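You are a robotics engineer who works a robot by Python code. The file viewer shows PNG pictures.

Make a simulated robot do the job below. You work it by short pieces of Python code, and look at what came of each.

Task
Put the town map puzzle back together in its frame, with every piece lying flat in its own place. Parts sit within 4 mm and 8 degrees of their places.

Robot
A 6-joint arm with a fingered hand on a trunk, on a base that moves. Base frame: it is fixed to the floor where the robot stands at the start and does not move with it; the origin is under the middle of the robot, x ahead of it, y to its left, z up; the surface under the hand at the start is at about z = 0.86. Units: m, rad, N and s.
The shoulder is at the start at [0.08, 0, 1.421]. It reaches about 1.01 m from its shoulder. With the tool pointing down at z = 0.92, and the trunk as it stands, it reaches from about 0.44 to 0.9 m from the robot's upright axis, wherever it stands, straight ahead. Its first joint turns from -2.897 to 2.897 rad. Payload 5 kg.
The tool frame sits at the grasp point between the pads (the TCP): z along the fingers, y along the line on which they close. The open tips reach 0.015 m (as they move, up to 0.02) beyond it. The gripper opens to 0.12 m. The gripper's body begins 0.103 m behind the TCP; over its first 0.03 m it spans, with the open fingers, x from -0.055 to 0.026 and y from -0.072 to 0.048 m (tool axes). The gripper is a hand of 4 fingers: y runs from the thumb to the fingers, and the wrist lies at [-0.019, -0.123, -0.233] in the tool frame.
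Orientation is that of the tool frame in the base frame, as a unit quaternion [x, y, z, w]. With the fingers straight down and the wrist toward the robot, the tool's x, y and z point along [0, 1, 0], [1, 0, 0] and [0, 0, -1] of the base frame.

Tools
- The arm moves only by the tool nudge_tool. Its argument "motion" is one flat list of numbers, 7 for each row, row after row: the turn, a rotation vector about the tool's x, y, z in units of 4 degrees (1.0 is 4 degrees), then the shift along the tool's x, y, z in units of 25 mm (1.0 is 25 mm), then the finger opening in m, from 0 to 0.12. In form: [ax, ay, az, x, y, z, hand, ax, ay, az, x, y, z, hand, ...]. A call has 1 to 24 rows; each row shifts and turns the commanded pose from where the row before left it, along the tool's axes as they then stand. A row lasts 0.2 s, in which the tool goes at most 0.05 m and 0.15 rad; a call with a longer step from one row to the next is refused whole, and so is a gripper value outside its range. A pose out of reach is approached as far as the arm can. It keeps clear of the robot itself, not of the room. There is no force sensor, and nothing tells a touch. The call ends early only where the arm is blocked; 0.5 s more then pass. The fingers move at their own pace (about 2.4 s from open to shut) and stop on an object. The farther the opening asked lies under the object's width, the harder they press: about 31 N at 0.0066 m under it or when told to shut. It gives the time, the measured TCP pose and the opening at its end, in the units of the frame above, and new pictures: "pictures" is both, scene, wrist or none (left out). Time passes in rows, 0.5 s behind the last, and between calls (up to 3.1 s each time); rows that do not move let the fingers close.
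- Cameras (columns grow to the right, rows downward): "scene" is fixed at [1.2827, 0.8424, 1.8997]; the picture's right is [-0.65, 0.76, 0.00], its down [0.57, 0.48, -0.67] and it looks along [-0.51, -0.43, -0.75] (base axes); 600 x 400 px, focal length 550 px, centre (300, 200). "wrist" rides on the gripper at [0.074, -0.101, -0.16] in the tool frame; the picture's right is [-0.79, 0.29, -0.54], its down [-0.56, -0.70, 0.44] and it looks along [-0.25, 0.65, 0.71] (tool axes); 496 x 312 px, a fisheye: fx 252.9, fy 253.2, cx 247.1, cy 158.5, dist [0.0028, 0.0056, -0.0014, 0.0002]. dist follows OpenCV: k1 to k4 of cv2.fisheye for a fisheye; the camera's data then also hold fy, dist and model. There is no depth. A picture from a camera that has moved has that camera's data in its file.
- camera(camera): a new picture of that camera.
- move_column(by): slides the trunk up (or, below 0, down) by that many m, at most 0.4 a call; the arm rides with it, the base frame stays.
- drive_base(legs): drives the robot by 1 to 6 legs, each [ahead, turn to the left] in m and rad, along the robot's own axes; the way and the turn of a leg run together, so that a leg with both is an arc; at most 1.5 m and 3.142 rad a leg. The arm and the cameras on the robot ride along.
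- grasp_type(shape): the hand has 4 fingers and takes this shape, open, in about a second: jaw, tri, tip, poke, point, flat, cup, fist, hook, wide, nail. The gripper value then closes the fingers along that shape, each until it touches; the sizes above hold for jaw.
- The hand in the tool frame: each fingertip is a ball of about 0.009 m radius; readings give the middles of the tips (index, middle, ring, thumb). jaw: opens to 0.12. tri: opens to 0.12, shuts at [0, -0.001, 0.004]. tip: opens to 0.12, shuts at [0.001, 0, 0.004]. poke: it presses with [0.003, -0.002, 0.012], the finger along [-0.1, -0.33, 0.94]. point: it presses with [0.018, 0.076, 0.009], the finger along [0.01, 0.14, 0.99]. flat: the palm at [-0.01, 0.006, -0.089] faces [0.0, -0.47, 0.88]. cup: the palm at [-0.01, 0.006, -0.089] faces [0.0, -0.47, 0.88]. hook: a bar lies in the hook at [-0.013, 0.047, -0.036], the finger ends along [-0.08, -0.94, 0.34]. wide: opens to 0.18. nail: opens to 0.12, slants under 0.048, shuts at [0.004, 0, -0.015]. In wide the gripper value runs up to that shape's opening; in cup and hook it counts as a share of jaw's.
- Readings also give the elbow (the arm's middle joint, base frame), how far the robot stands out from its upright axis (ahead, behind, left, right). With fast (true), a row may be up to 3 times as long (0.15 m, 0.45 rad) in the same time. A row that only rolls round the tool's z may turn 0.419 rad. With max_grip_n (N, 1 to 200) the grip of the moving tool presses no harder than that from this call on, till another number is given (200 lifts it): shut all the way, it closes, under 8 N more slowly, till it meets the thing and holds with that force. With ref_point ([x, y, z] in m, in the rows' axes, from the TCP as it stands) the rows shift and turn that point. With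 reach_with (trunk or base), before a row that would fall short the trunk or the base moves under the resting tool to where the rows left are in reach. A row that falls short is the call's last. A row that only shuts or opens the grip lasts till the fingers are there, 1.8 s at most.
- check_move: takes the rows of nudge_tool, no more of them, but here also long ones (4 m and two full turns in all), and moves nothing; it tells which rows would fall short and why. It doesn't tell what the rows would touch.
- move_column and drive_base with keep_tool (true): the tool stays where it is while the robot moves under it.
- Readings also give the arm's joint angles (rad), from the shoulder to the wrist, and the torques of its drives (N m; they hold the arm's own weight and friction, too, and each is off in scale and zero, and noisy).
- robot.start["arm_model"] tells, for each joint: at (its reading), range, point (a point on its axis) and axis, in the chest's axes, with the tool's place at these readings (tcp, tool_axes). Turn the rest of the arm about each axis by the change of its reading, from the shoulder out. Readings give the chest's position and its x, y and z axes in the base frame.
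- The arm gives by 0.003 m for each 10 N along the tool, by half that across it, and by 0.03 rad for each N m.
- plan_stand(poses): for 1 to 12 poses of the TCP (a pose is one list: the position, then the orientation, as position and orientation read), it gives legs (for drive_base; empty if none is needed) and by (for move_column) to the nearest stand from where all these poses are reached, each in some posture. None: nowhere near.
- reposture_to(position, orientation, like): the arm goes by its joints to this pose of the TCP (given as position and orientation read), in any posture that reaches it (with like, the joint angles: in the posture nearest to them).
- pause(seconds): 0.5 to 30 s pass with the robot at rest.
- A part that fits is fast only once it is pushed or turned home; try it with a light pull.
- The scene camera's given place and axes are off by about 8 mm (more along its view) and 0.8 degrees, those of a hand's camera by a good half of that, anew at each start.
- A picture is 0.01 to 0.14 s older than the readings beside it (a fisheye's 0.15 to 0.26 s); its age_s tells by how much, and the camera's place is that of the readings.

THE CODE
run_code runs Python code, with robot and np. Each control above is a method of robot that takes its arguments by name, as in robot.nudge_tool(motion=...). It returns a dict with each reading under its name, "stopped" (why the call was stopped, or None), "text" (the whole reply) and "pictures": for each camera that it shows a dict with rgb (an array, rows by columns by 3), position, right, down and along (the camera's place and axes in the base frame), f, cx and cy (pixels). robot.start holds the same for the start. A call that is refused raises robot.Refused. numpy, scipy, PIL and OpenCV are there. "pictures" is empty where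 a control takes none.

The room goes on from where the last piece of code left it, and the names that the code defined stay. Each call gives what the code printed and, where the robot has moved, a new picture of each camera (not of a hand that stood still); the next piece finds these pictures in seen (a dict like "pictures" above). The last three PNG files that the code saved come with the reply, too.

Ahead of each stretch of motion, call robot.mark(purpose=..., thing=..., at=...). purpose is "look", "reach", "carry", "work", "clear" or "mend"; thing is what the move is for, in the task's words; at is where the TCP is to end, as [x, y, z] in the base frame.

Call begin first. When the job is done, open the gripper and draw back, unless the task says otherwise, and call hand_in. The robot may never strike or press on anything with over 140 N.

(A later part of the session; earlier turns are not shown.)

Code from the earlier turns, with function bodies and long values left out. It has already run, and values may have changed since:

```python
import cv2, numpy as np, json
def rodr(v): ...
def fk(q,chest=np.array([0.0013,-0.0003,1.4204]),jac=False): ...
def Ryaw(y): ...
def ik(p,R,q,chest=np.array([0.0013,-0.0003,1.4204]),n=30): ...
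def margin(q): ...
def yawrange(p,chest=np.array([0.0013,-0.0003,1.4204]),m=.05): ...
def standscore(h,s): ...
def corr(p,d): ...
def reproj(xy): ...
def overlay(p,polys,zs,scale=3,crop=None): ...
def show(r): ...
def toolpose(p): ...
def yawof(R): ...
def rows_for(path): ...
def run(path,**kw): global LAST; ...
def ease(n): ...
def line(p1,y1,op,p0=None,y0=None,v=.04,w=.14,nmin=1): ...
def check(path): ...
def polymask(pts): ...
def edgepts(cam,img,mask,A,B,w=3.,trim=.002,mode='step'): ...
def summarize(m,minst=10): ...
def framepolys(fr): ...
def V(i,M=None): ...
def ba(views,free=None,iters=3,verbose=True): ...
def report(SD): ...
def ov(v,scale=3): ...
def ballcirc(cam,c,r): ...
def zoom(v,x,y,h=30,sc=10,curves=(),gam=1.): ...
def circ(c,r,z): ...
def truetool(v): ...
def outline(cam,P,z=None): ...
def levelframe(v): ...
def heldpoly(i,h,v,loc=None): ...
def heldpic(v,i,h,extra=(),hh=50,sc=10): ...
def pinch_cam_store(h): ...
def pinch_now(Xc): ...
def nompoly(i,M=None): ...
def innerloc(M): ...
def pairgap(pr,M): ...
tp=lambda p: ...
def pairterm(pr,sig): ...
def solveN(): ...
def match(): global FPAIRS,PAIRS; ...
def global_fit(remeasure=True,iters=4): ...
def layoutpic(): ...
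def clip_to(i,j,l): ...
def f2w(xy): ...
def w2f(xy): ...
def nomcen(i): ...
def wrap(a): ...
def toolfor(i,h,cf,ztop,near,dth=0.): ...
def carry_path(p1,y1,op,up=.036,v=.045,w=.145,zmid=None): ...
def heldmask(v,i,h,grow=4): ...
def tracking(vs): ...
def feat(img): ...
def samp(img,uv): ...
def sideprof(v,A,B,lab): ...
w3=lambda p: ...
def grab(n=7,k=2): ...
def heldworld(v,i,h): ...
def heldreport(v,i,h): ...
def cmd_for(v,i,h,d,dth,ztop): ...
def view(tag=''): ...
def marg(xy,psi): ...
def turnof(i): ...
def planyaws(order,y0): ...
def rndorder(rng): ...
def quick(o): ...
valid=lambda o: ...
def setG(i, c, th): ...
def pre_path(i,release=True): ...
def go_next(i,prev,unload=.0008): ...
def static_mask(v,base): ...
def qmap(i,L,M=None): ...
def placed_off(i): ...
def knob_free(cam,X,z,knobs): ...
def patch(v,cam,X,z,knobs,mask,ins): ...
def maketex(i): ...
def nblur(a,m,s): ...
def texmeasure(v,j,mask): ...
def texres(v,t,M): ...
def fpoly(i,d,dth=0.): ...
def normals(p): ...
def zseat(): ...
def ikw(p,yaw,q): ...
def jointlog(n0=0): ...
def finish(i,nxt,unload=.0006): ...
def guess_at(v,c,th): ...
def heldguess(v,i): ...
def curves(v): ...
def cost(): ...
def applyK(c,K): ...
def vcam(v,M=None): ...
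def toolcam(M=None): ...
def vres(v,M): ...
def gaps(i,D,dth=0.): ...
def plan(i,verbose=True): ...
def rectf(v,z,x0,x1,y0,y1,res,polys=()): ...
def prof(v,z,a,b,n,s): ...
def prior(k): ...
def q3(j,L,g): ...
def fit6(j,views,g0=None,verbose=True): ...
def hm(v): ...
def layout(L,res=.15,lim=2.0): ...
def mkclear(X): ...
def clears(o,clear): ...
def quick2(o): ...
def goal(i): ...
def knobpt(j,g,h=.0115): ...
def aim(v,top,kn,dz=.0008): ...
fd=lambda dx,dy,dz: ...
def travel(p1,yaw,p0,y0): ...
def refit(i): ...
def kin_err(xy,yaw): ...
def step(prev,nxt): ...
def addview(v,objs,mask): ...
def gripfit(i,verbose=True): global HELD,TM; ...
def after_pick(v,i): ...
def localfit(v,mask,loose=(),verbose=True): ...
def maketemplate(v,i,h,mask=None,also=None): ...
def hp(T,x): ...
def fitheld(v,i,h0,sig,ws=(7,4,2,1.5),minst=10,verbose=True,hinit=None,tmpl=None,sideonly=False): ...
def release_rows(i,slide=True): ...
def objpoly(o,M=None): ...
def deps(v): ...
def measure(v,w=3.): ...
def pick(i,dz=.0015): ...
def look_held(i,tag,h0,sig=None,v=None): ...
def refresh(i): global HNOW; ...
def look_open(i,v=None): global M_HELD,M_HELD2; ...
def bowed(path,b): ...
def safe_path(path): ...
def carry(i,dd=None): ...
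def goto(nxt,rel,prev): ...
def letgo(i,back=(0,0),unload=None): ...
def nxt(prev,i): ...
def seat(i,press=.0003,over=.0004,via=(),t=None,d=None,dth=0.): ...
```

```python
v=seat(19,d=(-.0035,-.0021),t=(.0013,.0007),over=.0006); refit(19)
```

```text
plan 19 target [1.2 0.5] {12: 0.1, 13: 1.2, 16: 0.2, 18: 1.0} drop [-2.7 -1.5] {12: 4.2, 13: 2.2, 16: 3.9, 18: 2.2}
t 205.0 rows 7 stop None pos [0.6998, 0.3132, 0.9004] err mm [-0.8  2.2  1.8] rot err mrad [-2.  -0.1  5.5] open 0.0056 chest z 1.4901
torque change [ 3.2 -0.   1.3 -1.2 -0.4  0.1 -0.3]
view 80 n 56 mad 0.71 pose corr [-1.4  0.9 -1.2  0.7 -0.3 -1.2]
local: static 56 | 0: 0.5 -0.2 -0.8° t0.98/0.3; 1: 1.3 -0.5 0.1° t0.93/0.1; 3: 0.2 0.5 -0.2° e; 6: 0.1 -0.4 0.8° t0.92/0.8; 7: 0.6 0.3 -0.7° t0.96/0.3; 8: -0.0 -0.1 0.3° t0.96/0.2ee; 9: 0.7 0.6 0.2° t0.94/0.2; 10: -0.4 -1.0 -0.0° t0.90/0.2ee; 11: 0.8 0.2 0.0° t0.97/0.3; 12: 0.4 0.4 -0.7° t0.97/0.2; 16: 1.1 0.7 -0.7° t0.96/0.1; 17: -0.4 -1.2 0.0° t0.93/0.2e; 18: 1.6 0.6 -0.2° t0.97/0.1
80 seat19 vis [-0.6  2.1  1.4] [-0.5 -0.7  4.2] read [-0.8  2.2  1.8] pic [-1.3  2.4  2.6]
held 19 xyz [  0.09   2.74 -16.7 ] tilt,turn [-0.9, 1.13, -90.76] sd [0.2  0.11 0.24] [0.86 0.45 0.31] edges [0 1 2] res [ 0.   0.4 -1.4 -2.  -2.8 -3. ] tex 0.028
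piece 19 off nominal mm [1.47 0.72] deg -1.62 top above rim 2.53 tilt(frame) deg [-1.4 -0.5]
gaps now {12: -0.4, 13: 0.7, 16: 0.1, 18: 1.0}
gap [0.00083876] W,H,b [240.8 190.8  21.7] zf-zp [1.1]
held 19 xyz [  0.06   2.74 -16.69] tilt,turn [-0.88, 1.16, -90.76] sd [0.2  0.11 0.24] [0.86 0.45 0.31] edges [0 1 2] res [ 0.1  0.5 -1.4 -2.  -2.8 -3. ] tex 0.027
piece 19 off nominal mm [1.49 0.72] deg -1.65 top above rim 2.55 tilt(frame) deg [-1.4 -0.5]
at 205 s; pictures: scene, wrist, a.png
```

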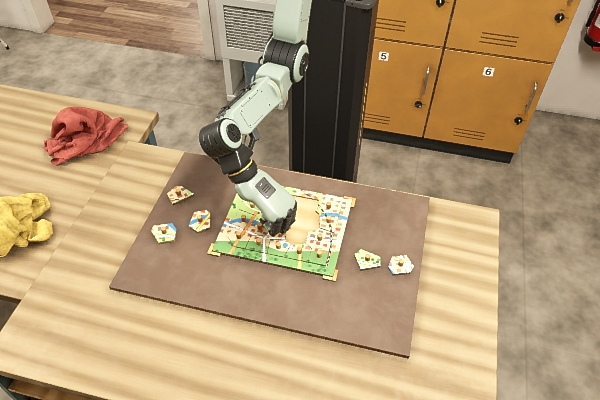

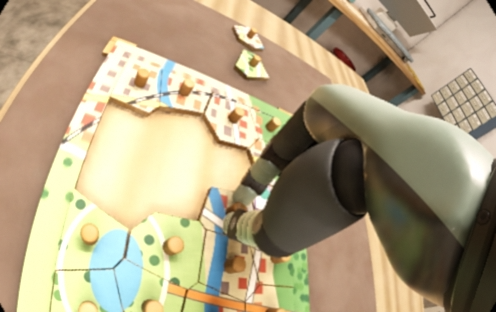

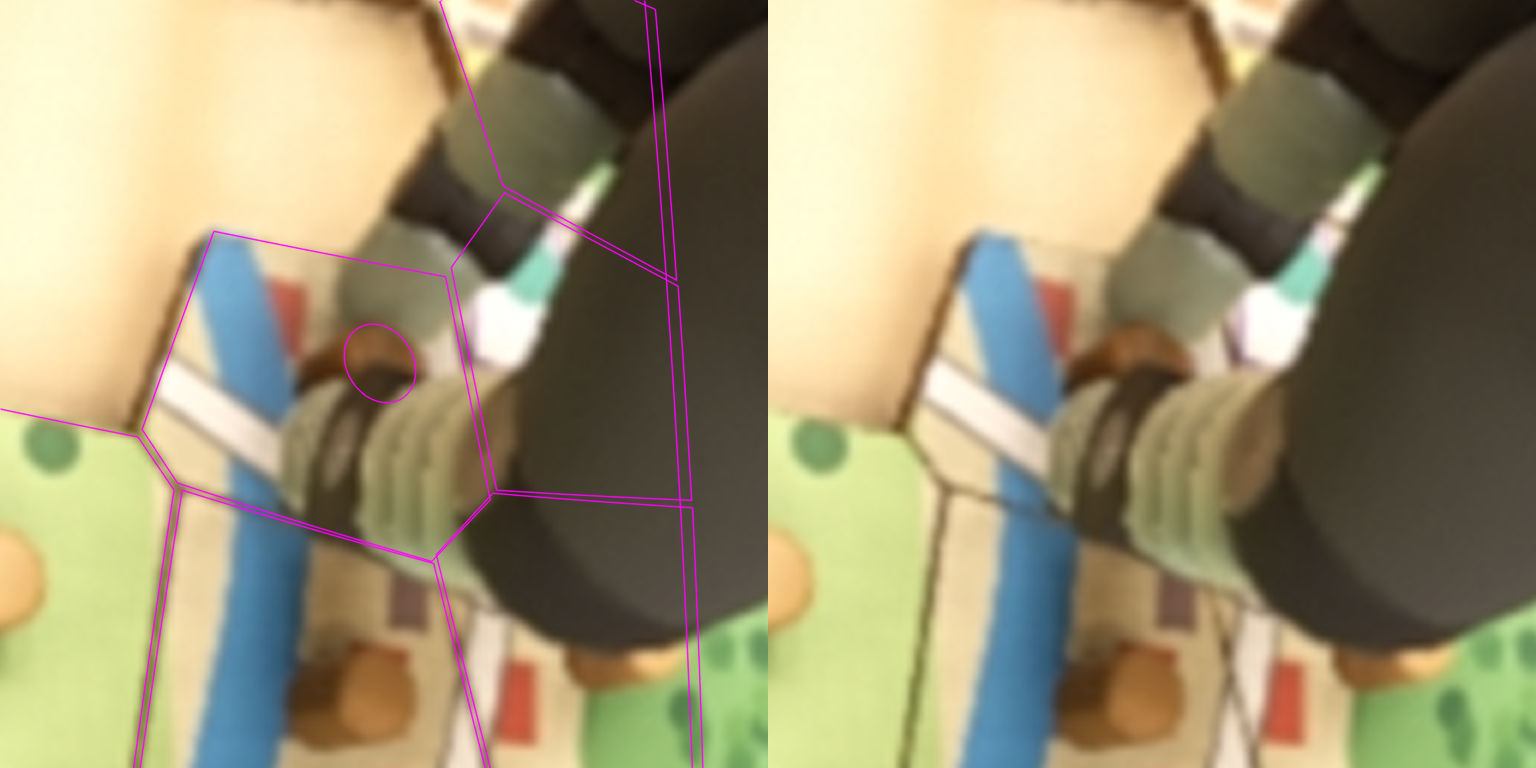

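```python
v=letgo(19,back=(-.2,0),unload=.001)
```

```text
t 207.3 rows 5 stop None pos [0.7, 0.3127, 0.8999] err mm [-0.5  1.5  0.3] rot err mrad [-4.  -0.2  5.5] open 0.0243 chest z 1.49
view 81 n 56 mad 0.53 pose corr [-1.4  0.5 -1.1  0.7 -0.5 -1.3]
local: static 56 | 0: 0.5 -0.2 -0.8° t0.98/0.3; 1: 1.3 -0.5 0.1° t0.93/0.1; 3: 0.2 0.4 -0.1° e; 6: 0.1 -0.4 0.8° t0.92/0.8; 7: 0.7 0.3 -0.8° t0.96/0.3; 8: 0.0 0.0 0.3° t0.96/0.2ee; 9: 0.6 0.7 0.3° t0.94/0.2; 10: -0.4 -0.9 -0.1° t0.89/0.2ee; 11: 0.9 0.3 -0.1° t0.97/0.3; 12: 0.2 0.2 -0.0° t0.98/0.2; 16: 1.1 0.7 -0.9° t0.96/0.1; 17: -0.4 -1.3 -0.1° t0.95/0.3e; 18: 1.6 0.6 -0.2° t0.97/0.1; 19: 1.7 0.4 -1.7° t0.97/0.2e
piece 19 views 1 xy   1.2   0.7 turn -1.8 dz -1.0 (2.1) slope -0.6 -0.0 (1.4 1.6) corners dz [-0.8 -1.2 -1.2 -1.3 -1.2 -0.8]
at 207 s; pictures: scene, wrist, a.png
```

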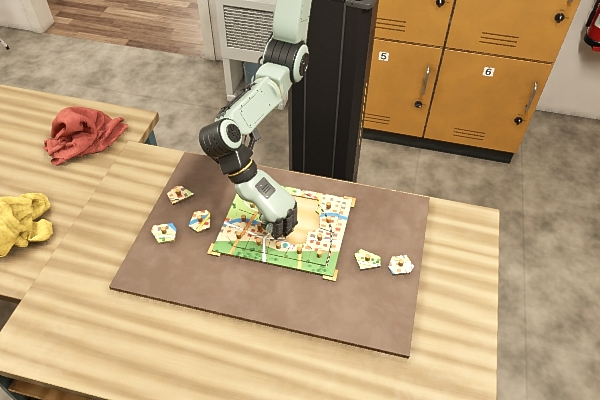

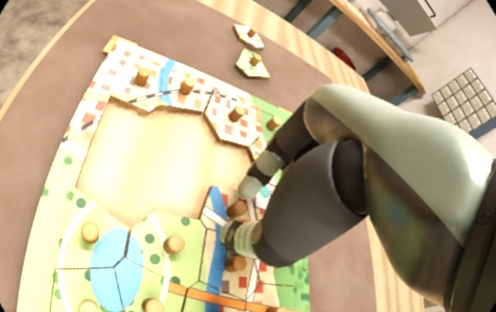

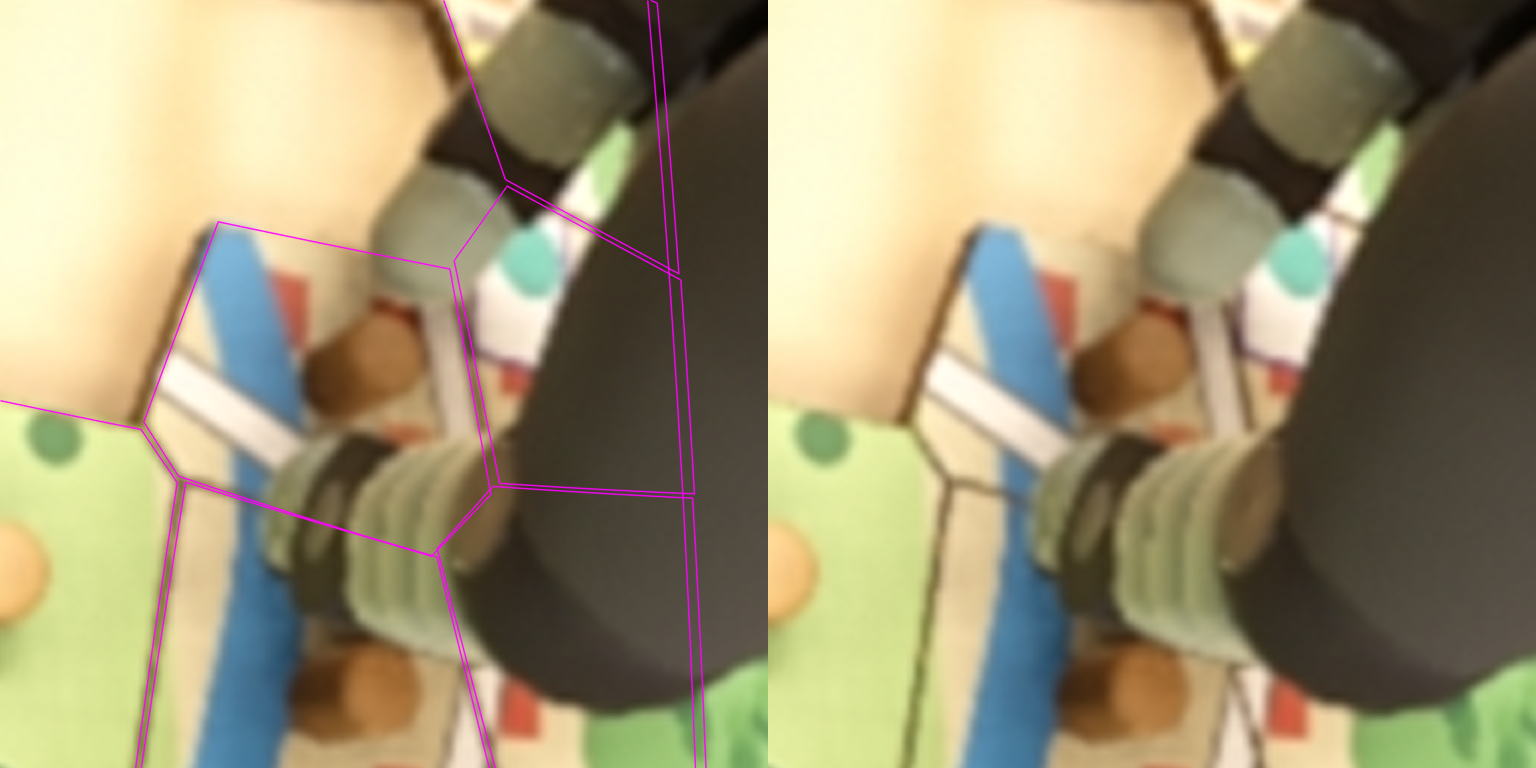

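```python
nxt(19,15)
```

```text
t 210.1 rows 12 stop None pos [0.5922, 0.5887, 0.9008] err mm [-0.7  2.1  2.4] rot err mrad [-0.4  4.   0.4] open 0.0241 chest z 1.4901
view 82 n 26 mad 0.45 pose corr [-0.4  1.9  0.1  0.4  0.6  1.2]
gap [0.00085182] W,H [0.24078904 0.1908018 ] pinch [ -0.1   1.4 -15.6]
local: static 26 | 
82 pre15 vis [-0.5  1.3  1.6] [ 1.4  3.9 -0.6] read [-0.7  2.1  2.4] pic [-0.8  0.7  0.4]
knob in hand [ -0.8   2.  -20.4] edges 4
t 212.3 rows 5 stop None pos [0.5911, 0.5875, 0.8956] err mm [-1.3  1.6  0.5] rot err mrad [1.8 2.2 0.4] open 0.0091 chest z 1.49
[0.002, 0.0127, 0.0046] [0.0002, -0.014, 0.0025] torque change [ 0.4  0.4 -0.   0.1 -0.1 -0.1 -0.1]
view 83 n 18 mad 0.35 pose corr [ 1.   0.5 -0.3  1.7  1.3 -0.6]
83 grip15 vis [-0.4  1.4  0.6] [ 2.2  1.9 -1.6] read [-1.3  1.6  0.5] pic [-2.1  0.1  1.1]
held 15 xyz [  0.89   1.43 -16.21] tilt,turn [-0.6, 0.6, -99.62] sd [0.2  0.1  0.33] [0.45 0.32 0.18] edges [1 2 3] res [-1.1  0.1  0.2  0.5 -1.6 -1.5] tex 0.013
before closing [ -0.2   1.6 -16.1] moved mm [ 1.1 -0.1 -0.1] deg 1.3
grip ok True
plan 15 target [0.8 1.4] {8: 1.6, 3: 0.1, 13: 0.1, 19: 1.1} drop [0.6 0. ] {8: 1.3, 3: 1.3, 13: 1.3, 19: 1.4}
t 215.9 rows 16 stop None pos [0.6773, 0.3524, 0.9109] err mm [-0.7  0.9 -0.1] rot err mrad [-0.3 -5.6  1.7] open 0.009 chest z 1.49
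view 84 n 36 mad 0.53 pose corr [ 0.   1.9  0.5 -0.1  0.8  0.5]
local: static 36 | 0: 0.6 -0.1 -0.7° t0.94/0.6; 1: 1.2 -0.4 0.1° t0.84/1.1e; 3: 0.1 0.4 0.2° t0.76/0.3; 6: 0.2 -0.4 0.8° t0.98/0.2; 8: -0.1 0.1 0.4° t0.95/0.2; 11: 0.7 0.4 -0.0° t0.94/0.4; 13: 0.7 1.0 0.2° t0.91/0.4; 17: -0.5 -1.1 0.0° t0.96/0.2; 18: 1.5 0.6 -0.3° t0.88/0.4ee
84 hov15 vis [-1.   0.8  0.4] [-1.3 -5.2  0.4] read [-0.7  0.9 -0.1] pic [-0.9 -0.  -0.2]
held 15 xyz [  0.94   1.39 -16.22] tilt,turn [-0.61, 1.45, -98.76] sd [0.21 0.13 0.24] [1.03 0.54 0.33] edges [2 3] res [-0.3  1.  -0.1  0.6] tex 0.025
piece 15 off nominal mm [0.91 0.77] deg 0.88 top above rim 14.43 tilt(frame) deg [0.  1.3]
gaps now {8: 1.7, 3: 0.6, 13: 1.0, 19: 0.7}
gap [0.00084786] W,H,b [240.8 190.8  21.6] zf-zp [1.1]
held 15 xyz [  0.92   1.37 -16.2 ] tilt,turn [-0.6, 1.43, -98.75] sd [0.21 0.13 0.24] [1.03 0.54 0.33] edges [2 3] res [-0.3  0.9 -0.1  0.6] tex 0.025
piece 15 off nominal mm [0.9  0.78] deg 0.83 top above rim 14.39 tilt(frame) deg [0.  1.3]
plan 15 target [0.9 1.4] {8: 1.8, 3: 0.1, 13: 0.3, 19: 1.0} drop [ 0.6 -0.1] {8: 1.3, 3: 1.4, 13: 1.7, 19: 1.4}
at 216 s; pictures: scene, wrist, p.png, g.png, a.png
```

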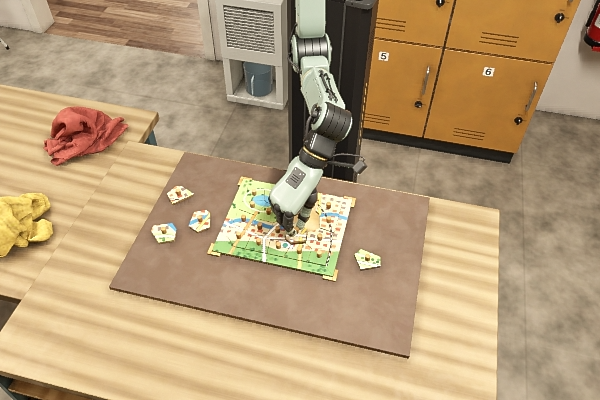

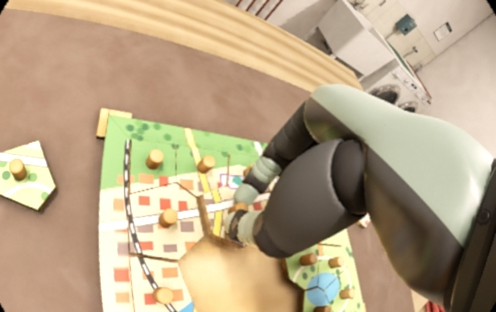

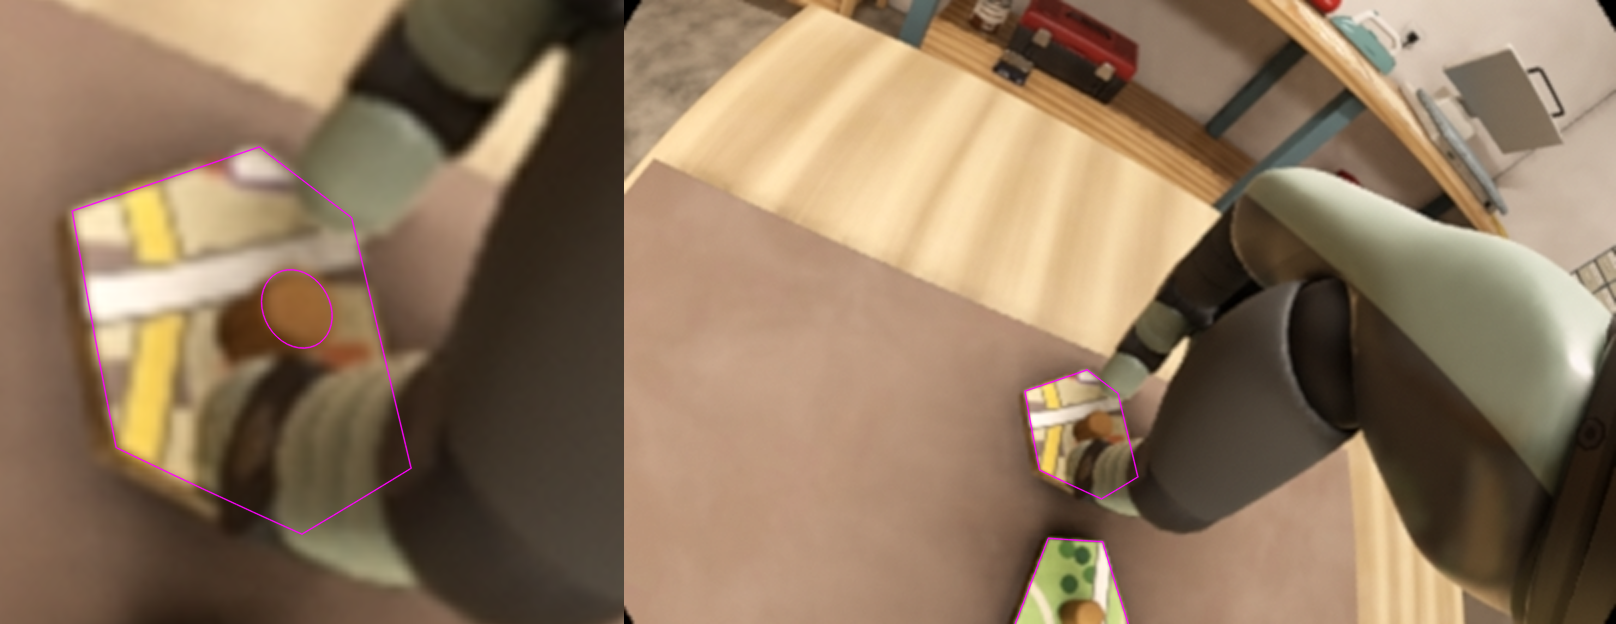

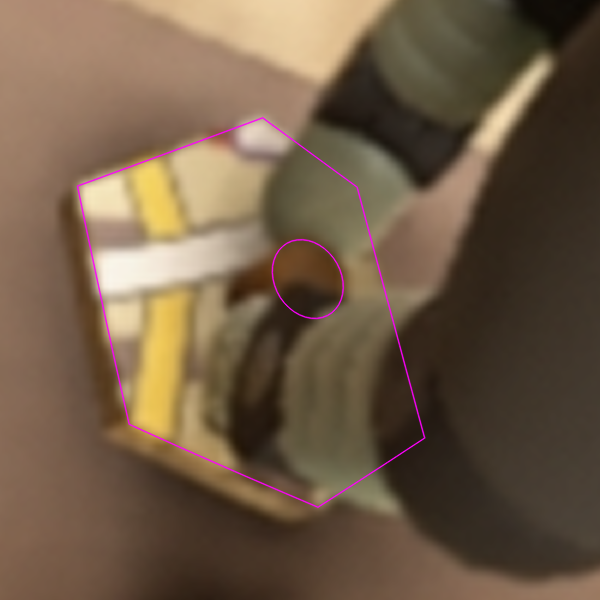

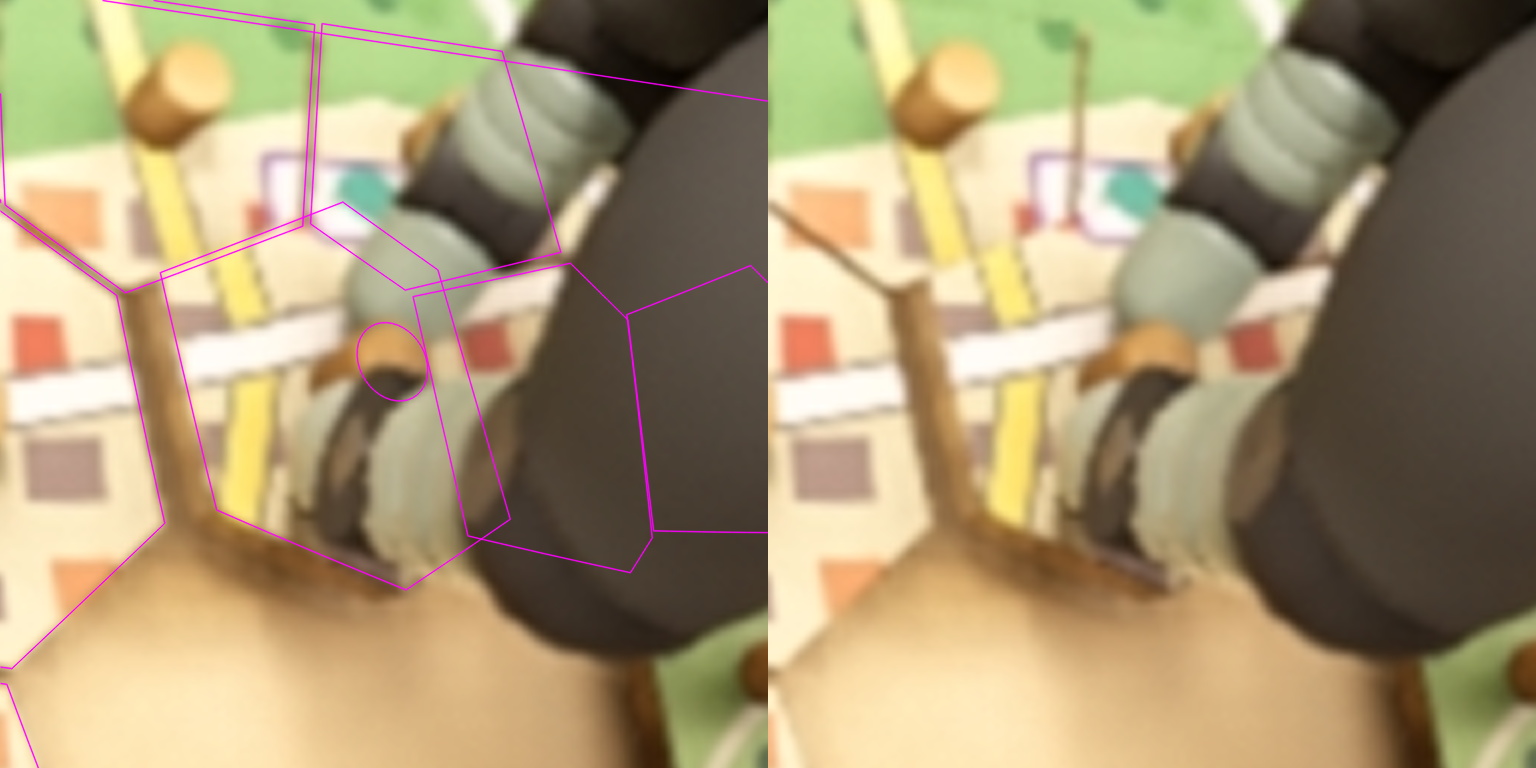

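```python
def gp(i,x,y,th=0): return {k:round(float(g[0])*1e3,1) for k,g in gaps(i,np.array([[x,y]])*1e-3,np.radians(th)).items()}
for x,y in [(.6,-.1),(.9,-1),(1.1,-1.5),(1.3,-2),(1.6,-3)]:
    for th in [0,-.6,-1.2]: print(x,y,th,gp(15,x,y,th))
```

```text
0.6 -0.1 0 {8: 1.3, 3: 1.4, 13: 1.7, 19: 1.4}
0.6 -0.1 -0.6 {8: 1.2, 3: 1.2, 13: 1.6, 19: 1.6}
0.6 -0.1 -1.2 {8: 1.1, 3: 1.0, 13: 1.5, 19: 1.8}
0.9 -1 0 {8: 1.5, 3: 2.3, 13: 2.3, 19: 1.2}
0.9 -1 -0.6 {8: 1.4, 3: 2.1, 13: 2.2, 19: 1.4}
0.9 -1 -1.2 {8: 1.3, 3: 1.9, 13: 2.1, 19: 1.6}
1.1 -1.5 0 {8: 1.7, 3: 2.8, 13: 2.6, 19: 1.0}
1.1 -1.5 -0.6 {8: 1.6, 3: 2.7, 13: 2.5, 19: 1.2}
1.1 -1.5 -1.2 {8: 1.5, 3: 2.5, 13: 2.4, 19: 1.4}
1.3 -2 0 {8: 1.8, 3: 3.4, 13: 2.9, 19: 0.9}
1.3 -2 -0.6 {8: 1.7, 3: 3.2, 13: 2.8, 19: 1.1}
1.3 -2 -1.2 {8: 1.6, 3: 3.0, 13: 2.7, 19: 1.3}
1.6 -3 0 {8: 2.0, 3: 4.4, 13: 3.6, 19: 0.7}
1.6 -3 -0.6 {8: 1.9, 3: 4.2, 13: 3.5, 19: 0.9}
1.6 -3 -1.2 {8: 1.8, 3: 4.0, 13: 3.4, 19: 1.1}
at 216 s; pictures: none, as the robot has not moved
```

```python
v=seat(15,d=(.0008,-.0013),t=(.0009,.0015),dth=np.radians(-.6),over=.0005); refit(15)
```

```text
plan 15 target [0.9 1.4] {8: 1.8, 3: 0.1, 13: 0.3, 19: 1.0} drop [ 0.6 -0.1] {8: 1.3, 3: 1.4, 13: 1.7, 19: 1.4}
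t 217.8 rows 7 stop None pos [0.6789, 0.3531, 0.9006] err mm [-0.1  1.1  1.3] rot err mrad [ 1.1 -4.3  2.6] open 0.009 chest z 1.4901
torque change [-0.2 -0.1 -0.8  0.4 -0.1 -0.2  0.2]
view 85 n 30 mad 0.34 pose corr [-2.1  2.2  1.1 -0.5  0.6 -1.3]
local: static 30 | 0: 0.7 -0.1 -0.6° t0.92/0.6; 1: 1.3 -0.3 -0.0° t0.81/1.1e; 3: 0.1 0.2 0.7° t0.78/0.3; 6: 0.1 -0.3 0.7° t0.98/0.2; 8: -0.0 0.1 0.3° t0.95/0.2; 11: 0.6 0.3 0.0° t0.93/0.4; 13: 0.5 1.0 0.5° t0.96/0.3; 17: -0.4 -1.0 0.2° t0.95/0.2; 18: 1.6 0.6 -0.4° t0.89/0.4ee
85 seat15 vis [-1.6  0.8  0.4] [-1.7 -5.5  0.6] read [-0.1  1.1  1.3] pic [-1.3  0.2  1.9]
held 15 xyz [  1.33   1.21 -16.32] tilt,turn [-1.21, 1.43, -98.95] sd [0.21 0.13 0.24] [1.05 0.52 0.32] edges [2 3] res [-1.1 -0.7  1.3  2.1] tex 0.043
piece 15 off nominal mm [0.94 1.68] deg -0.78 top above rim 2.60 tilt(frame) deg [-0.5  1.6]
gaps now {8: 1.6, 3: -0.7, 13: -0.2, 19: 1.2}
gap [0.00084666] W,H,b [240.8 190.8  21.6] zf-zp [1.1]
held 15 xyz [  1.33   1.2  -16.29] tilt,turn [-1.28, 1.38, -98.95] sd [0.21 0.13 0.24] [1.05 0.52 0.32] edges [2 3] res [-1.1 -0.7  1.3  2.1] tex 0.043
piece 15 off nominal mm [0.95 1.65] deg -0.80 top above rim 2.62 tilt(frame) deg [-0.5  1.6]
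at 218 s; pictures: scene, wrist, a.png
```

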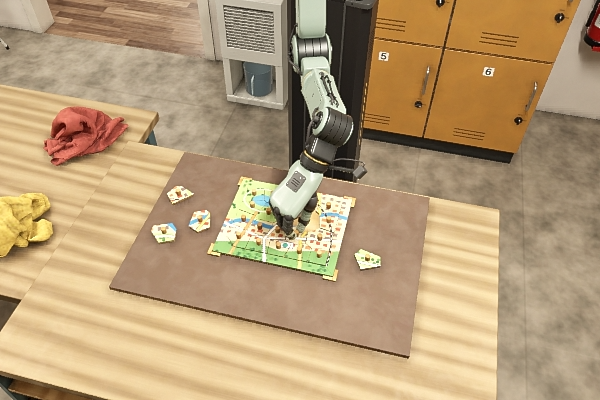

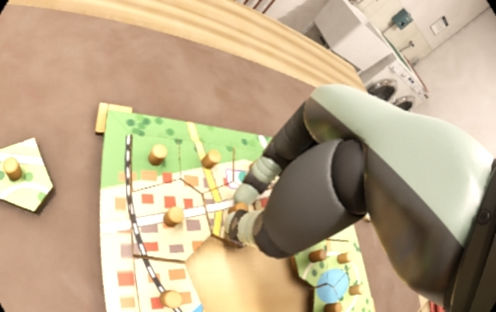

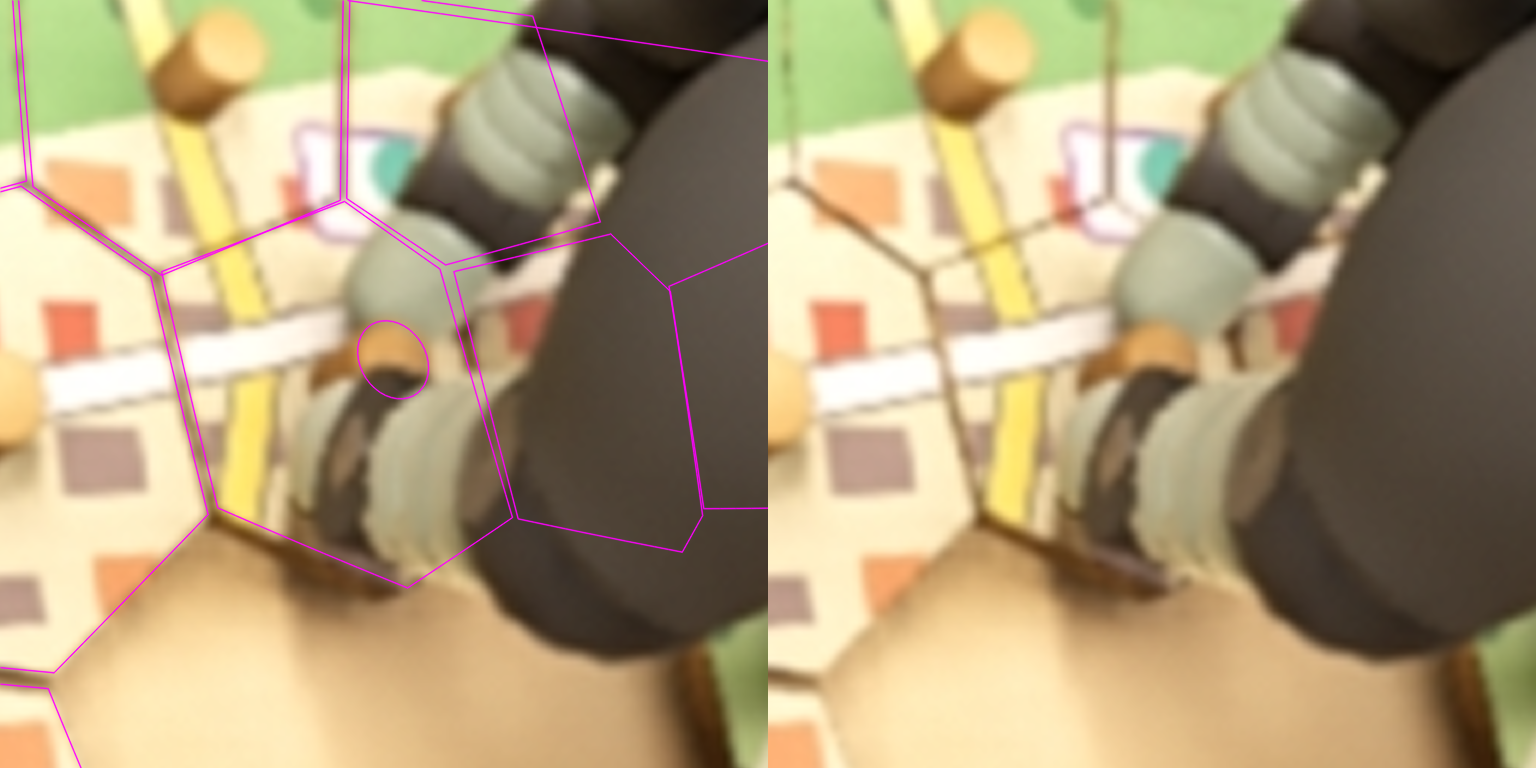

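```python
v=letgo(15,back=(0,-.1),unload=.0005)
```

```text
t 220.1 rows 5 stop None pos [0.6789, 0.3532, 0.9008] err mm [-0.1  1.2  1. ] rot err mrad [ 1.1 -4.3  2.6] open 0.0233 chest z 1.49
view 86 n 30 mad 0.33 pose corr [-1.9  1.8  0.8 -0.3  0.5 -1.4]
local: static 30 | 0: 0.8 -0.2 -0.5° t0.94/0.6; 1: 1.4 -0.3 -0.1° t0.83/1.1e; 3: 0.2 0.1 0.7° t0.82/0.3; 6: 0.1 -0.3 0.7° t0.98/0.2; 8: -0.1 0.1 0.3° t0.95/0.2; 11: 0.6 0.2 -0.0° t0.93/0.4; 13: 0.4 1.0 0.4° t0.95/0.4; 15: -0.0 1.2 -0.7° t0.90/0.2; 17: -0.4 -1.0 0.3° t0.95/0.2; 18: 1.7 0.6 -0.4° t0.89/0.4ee
piece 15 views 1 xy   0.0   1.5 turn  0.4 dz -1.7 (1.8) slope -5.0  3.6 (2.0 1.5) corners dz [-2.3 -0.4  1.6 -0.8 -3.9 -5.1]
at 220 s; pictures: scene, wrist, a.png
```

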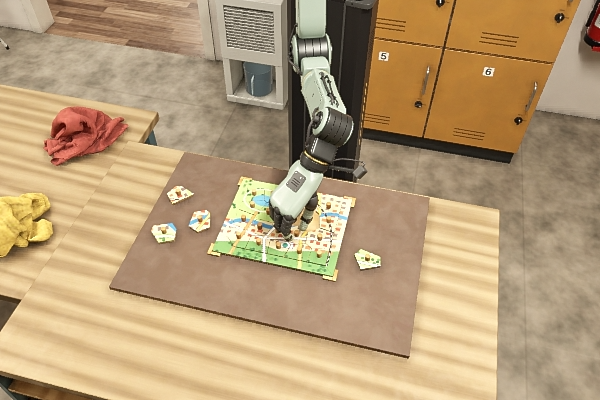

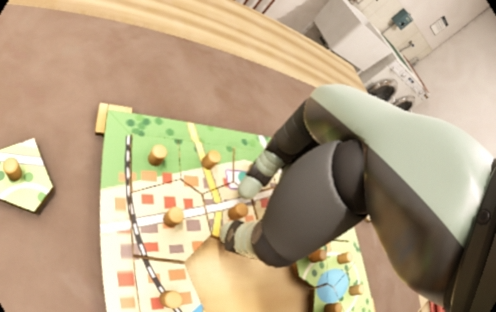

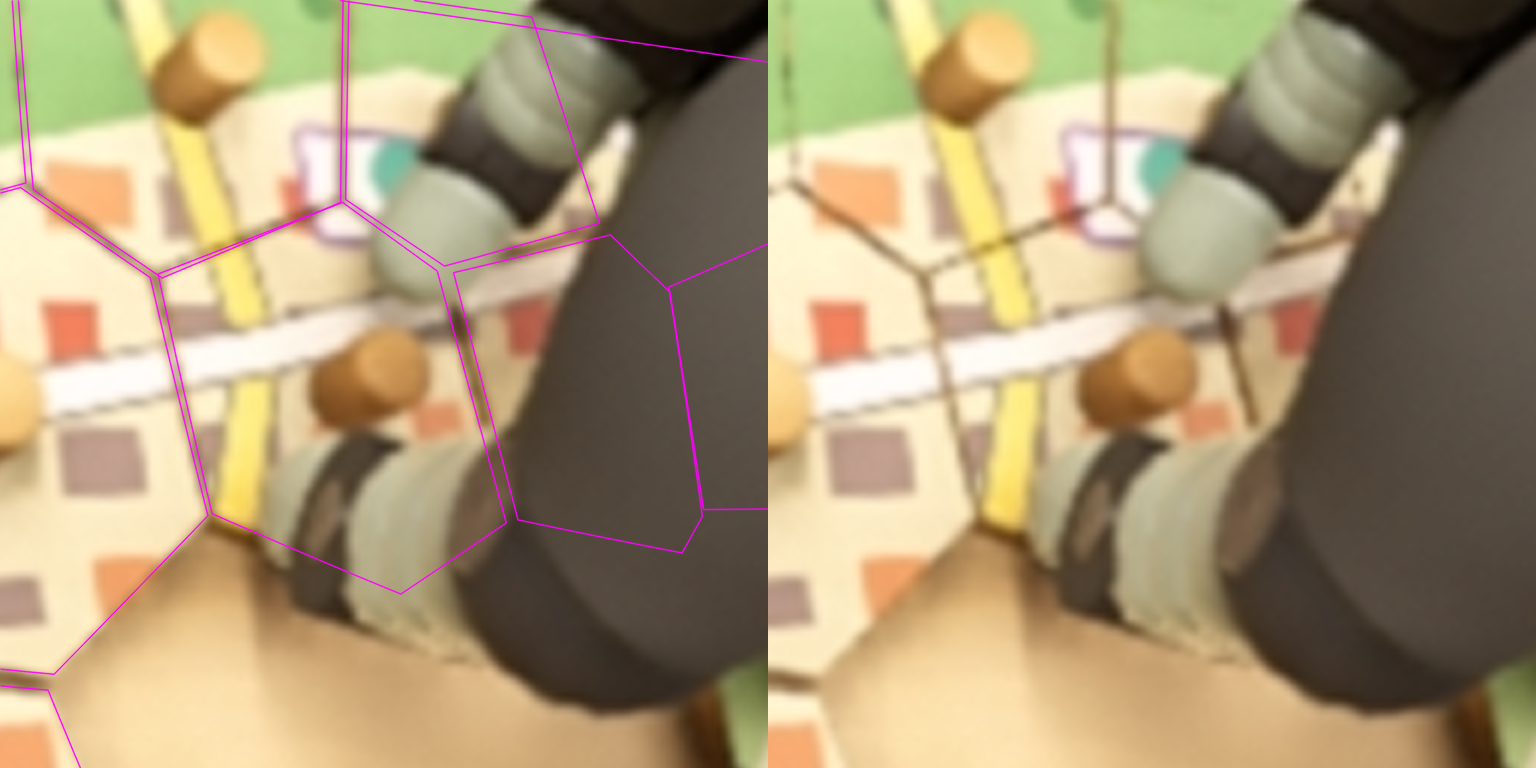

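```python
nxt(15,14)
```

```text
t 222.2 rows 9 stop None pos [0.6269, 0.5198, 0.8992] err mm [-1.5  0.9  0.8] rot err mrad [-2.8 -2.9  4.7] open 0.0236 chest z 1.49
view 87 n 22 mad 0.57 pose corr [-2.   1.7 -0.   1.   0.1  1.2]
gap [0.00084916] W,H [0.2407814  0.19079332] pinch [ -0.1   1.4 -15.5]
local: static 22 | 8: -0.0 0.1 0.3° t0.95/0.3; 15: -0.2 0.8 -0.6° t0.80/0.4e; 17: -0.5 -1.0 0.3° t0.96/0.3; 18: 1.7 0.6 -0.4° e; 19: 1.8 0.5 -1.6° e
87 pre14 vis [-2.2  0.6  1.6] [-3.  -2.   2.8] read [-1.5  0.9  0.8] pic [-3.1  0.5  0.4]
knob in hand [  0.2   1.1 -20.4] edges 4
t 224.6 rows 5 stop None pos [0.6273, 0.5197, 0.8955] err mm [-1.5  1.2  0.4] rot err mrad [-2.8 -2.9  4.7] open 0.006 chest z 1.49
[0.0021, 0.0113, 0.0047] [-0.0003, -0.0151, 0.0027] torque change [-1.3  0.6 -0.3 -0.5  0.1 -0.1 -0.1]
view 88 n 14 mad 0.52 pose corr [ 0.6  1.2  0.2 -0.2 -0.8 -0.3]
88 grip14 vis [-2.9 -0.2  1.1] [ 1.8 -5.1  3.2] read [-1.5  1.2  0.4] pic [-2.7  0.6  1.4]
held 14 xyz [ -0.52   1.67 -16.56] tilt,turn [0.03, 0.47, -1.82] sd [0.19 0.1  0.32] [0.43 0.39 0.21] edges [0 1 4] res [ 0.5 -0.1 -0.1  1.1 -0.7  0.3] tex 0.014
before closing [  0.5   2.2 -16.5] moved mm [-1.1 -0.5 -0.1] deg 0.4
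grip ok True
plan 14 target [ 2.  -0.3] {'w0': 0.3, 1: 0.1, 18: 1.2} drop [-1.8  1.7] {'w0': 2.3, 1: 4.3, 18: 2.2}
t 227.6 rows 13 stop None pos [0.6143, 0.2749, 0.9119] err mm [-0.5  0.3  0.3] rot err mrad [ 2.  -0.1  4.8] open 0.0059 chest z 1.49
view 89 n 34 mad 0.58 pose corr [-4.4  0.4  2.1  0.3  0.8 -1.1]
local: static 34 | 0: 0.7 -0.2 -0.5° t0.97/0.5; 1: 1.4 -0.5 -0.1° t0.91/0.2; 7: 0.7 0.3 -0.8° t0.92/0.4; 8: 0.1 -0.0 0.3° t0.91/0.5; 9: 0.7 0.6 0.4° t0.92/0.2; 10: -0.2 -0.7 0.2° t0.96/0.2e; 11: 0.7 0.3 -0.0° t0.90/1.0; 12: 0.4 0.3 -0.1° t0.93/0.4; 16: 1.2 0.6 -0.8° t0.92/0.5; 17: -0.3 -1.2 0.1° t0.96/0.3e; 18: 1.6 0.5 -0.3° t0.93/0.2
89 hov14 vis [-0.4  0.   0.7] [-1.5 -1.3  5.9] read [-0.5  0.3  0.3] pic [-0.7 -0.8  1.7]
held 14 xyz [ -0.73   1.38 -16.66] tilt,turn [-1.26, 2.88, -1.24] sd [0.2  0.15 0.24] [0.94 0.58 0.37] edges [0 1] res [-0.2 -0.1 -0.7 -1. ] tex 0.033
piece 14 off nominal mm [-0.69  1.72] deg 0.92 top above rim 14.86 tilt(frame) deg [-3.2  0.4]
gaps now {'w0': 2.2, 1: 3.0, 18: 1.1}
gap [0.00084785] W,H,b [240.8 190.8  21.6] zf-zp [1.1]
held 14 xyz [ -0.69   1.37 -16.68] tilt,turn [-1.2, 2.92, -1.18] sd [0.2  0.15 0.24] [0.94 0.57 0.36] edges [0 1] res [-0.2  0.  -0.6 -0.9] tex 0.034
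piece 14 off nominal mm [-0.72  1.74] deg 0.98 top above rim 14.79 tilt(frame) deg [-3.2  0.4]
plan 14 target [ 2.  -0.4] {'w0': 0.2, 1: 0.1, 18: 1.2} drop [-2.1  1.7] {'w0': 2.3, 1: 4.7, 18: 2.2}
at 228 s; pictures: scene, wrist, p.png, g.png, a.png
```

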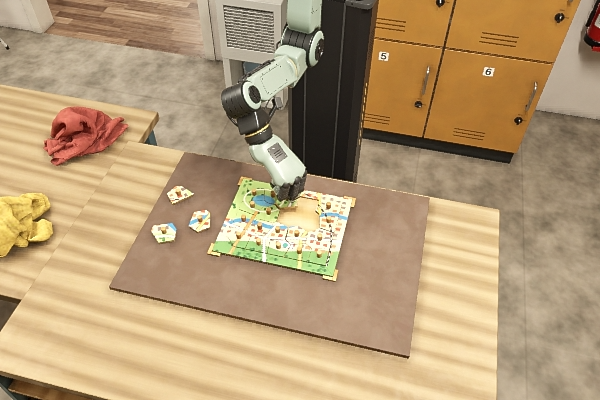

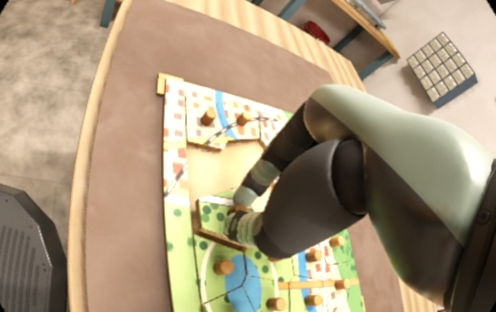

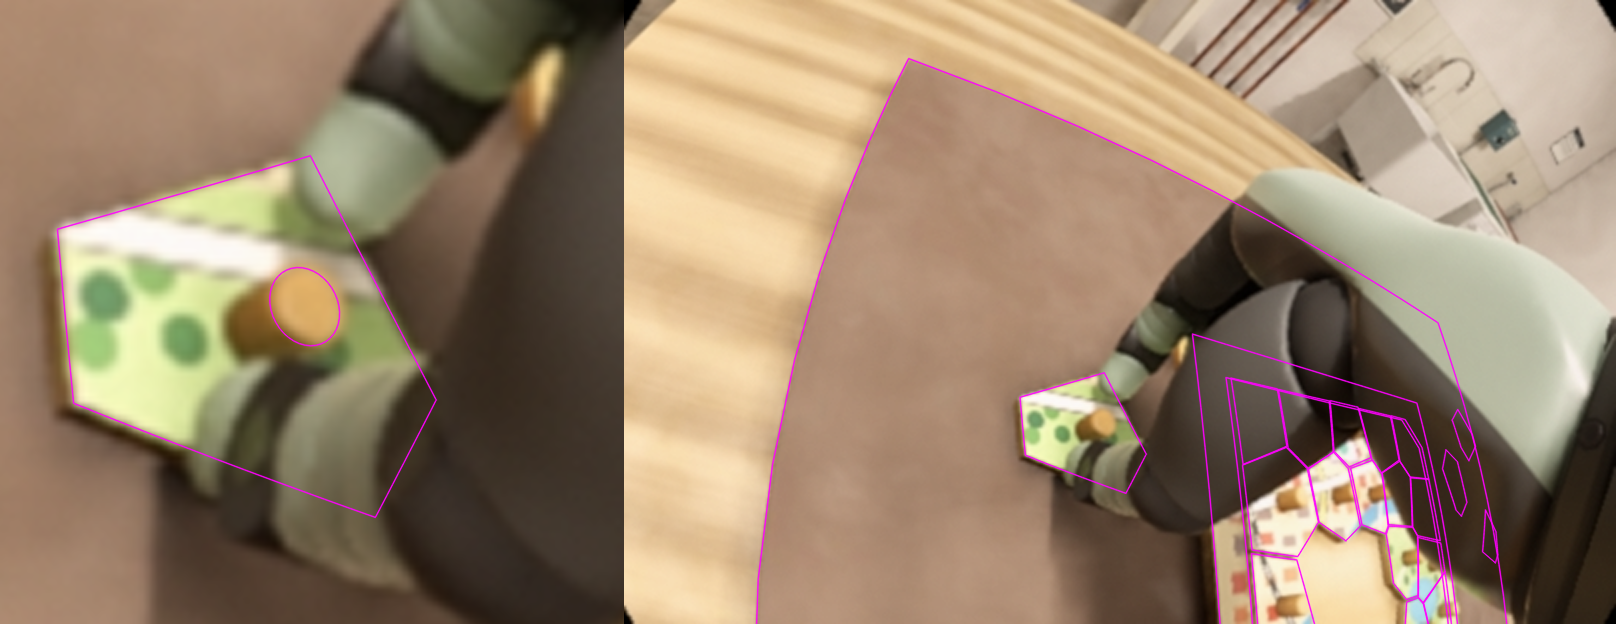

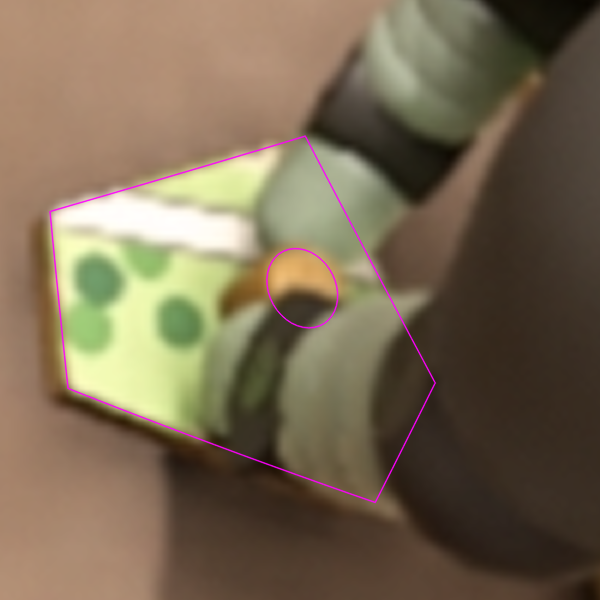

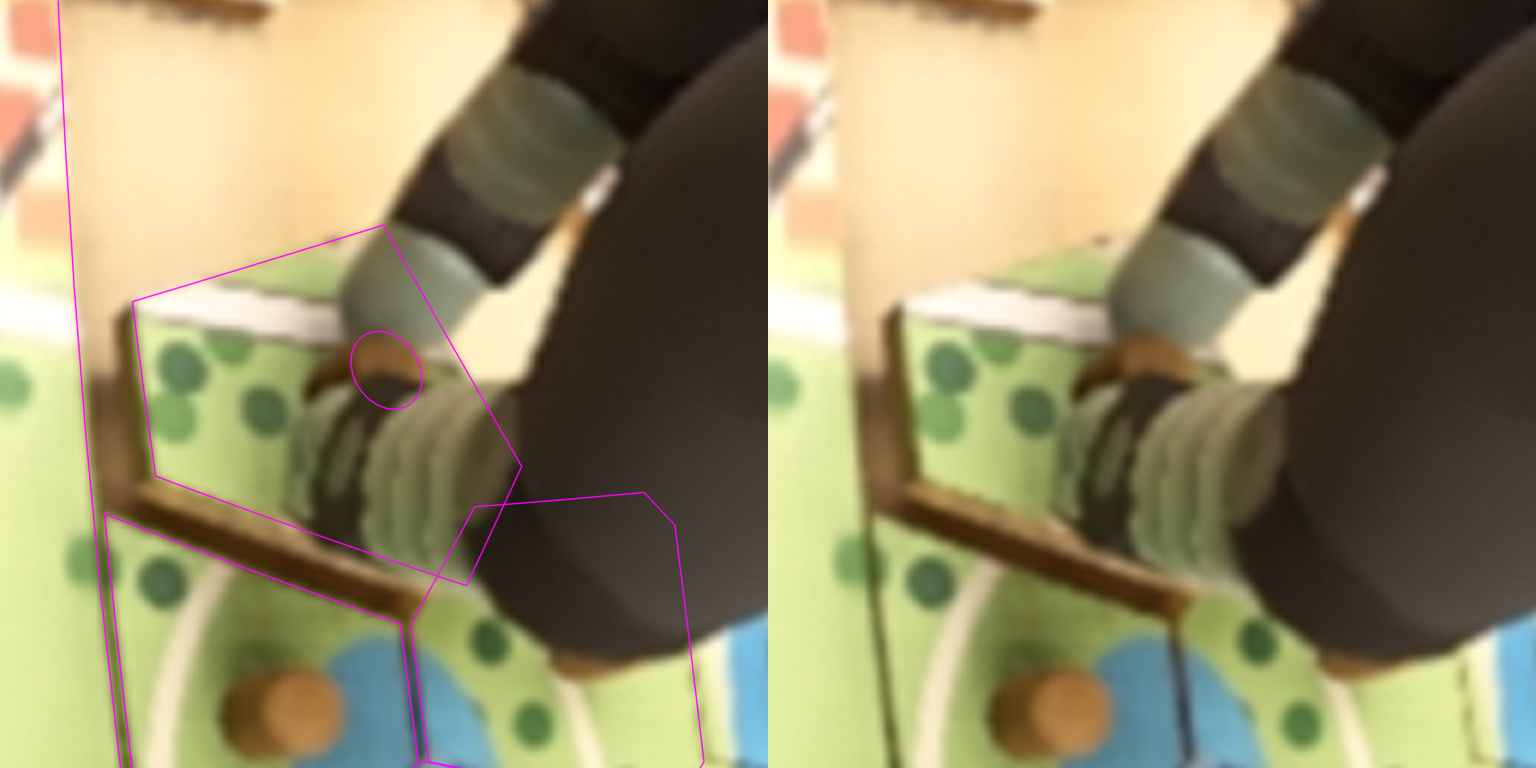

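```python
v=seat(14,d=(-.0028,.0016),via=[(-.0005,0.)],t=(.002,-.0004),over=.0005); refit(14)
```

```text
plan 14 target [ 2.  -0.4] {'w0': 0.2, 1: 0.1, 18: 1.2} drop [-2.1  1.7] {'w0': 2.3, 1: 4.7, 18: 2.2}
t 229.5 rows 8 stop None pos [0.6131, 0.2729, 0.9007] err mm [-1.1  2.2  1.1] rot err mrad [0.  0.  3.9] open 0.0057 chest z 1.4901
torque change [ 1.5  0.3 -1.3 -1.  -0.1 -0.3 -0.1]
view 90 n 22 mad 0.31 pose corr [ 0.7  1.2 -0.7  0.2 -0.1  0.3]
local: static 22 | 0: 0.6 -0.2 -0.5° t0.96/0.5; 1: 1.5 -0.4 -0.1° t0.91/0.2; 7: 0.6 0.3 -0.7° t0.91/0.4; 8: 0.2 -0.1 0.3° t0.91/0.4; 9: 0.8 0.5 0.5° t0.90/0.2; 10: -0.3 -0.7 0.5° t0.95/0.2e; 11: 0.8 0.5 0.5° t0.91/0.7; 12: 0.5 0.4 -0.1° t0.92/0.4; 16: 1.3 0.5 -0.3° t0.92/0.5; 17: -0.3 -1.3 -0.3° t0.96/0.3e; 18: 1.7 0.4 -0.0° t0.95/0.2
90 seat14 vis [-0.4  0.3  0.7] [ 2.6 -0.8  2.8] read [-1.1  2.2  1.1] pic [-0.6  0.3  0.5]
held 14 xyz [ -0.3    1.68 -16.69] tilt,turn [-0.17, 3.16, -0.2] sd [0.2  0.16 0.24] [0.96 0.59 0.34] edges [0 1] res [-1.7 -0.1 -2.  -1.1] tex 0.040
piece 14 off nominal mm [ 1.65 -0.36] deg 0.80 top above rim 2.72 tilt(frame) deg [-2.7  1.4]
gaps now {'w0': 0.1, 1: 0.2, 18: 1.2}
gap [0.00084758] W,H,b [240.8 190.8  21.6] zf-zp [1.1]
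held 14 xyz [ -0.34   1.68 -16.7 ] tilt,turn [0.23, 2.78, -0.19] sd [0.2  0.17 0.24] [0.98 0.6  0.35] edges [0 1] res [-1.6 -0.2 -2.3 -1.5] tex 0.040
piece 14 off nominal mm [ 1.67 -0.39] deg 0.81 top above rim 2.70 tilt(frame) deg [-2.1  1.6]
at 230 s; pictures: scene, wrist, a.png
```

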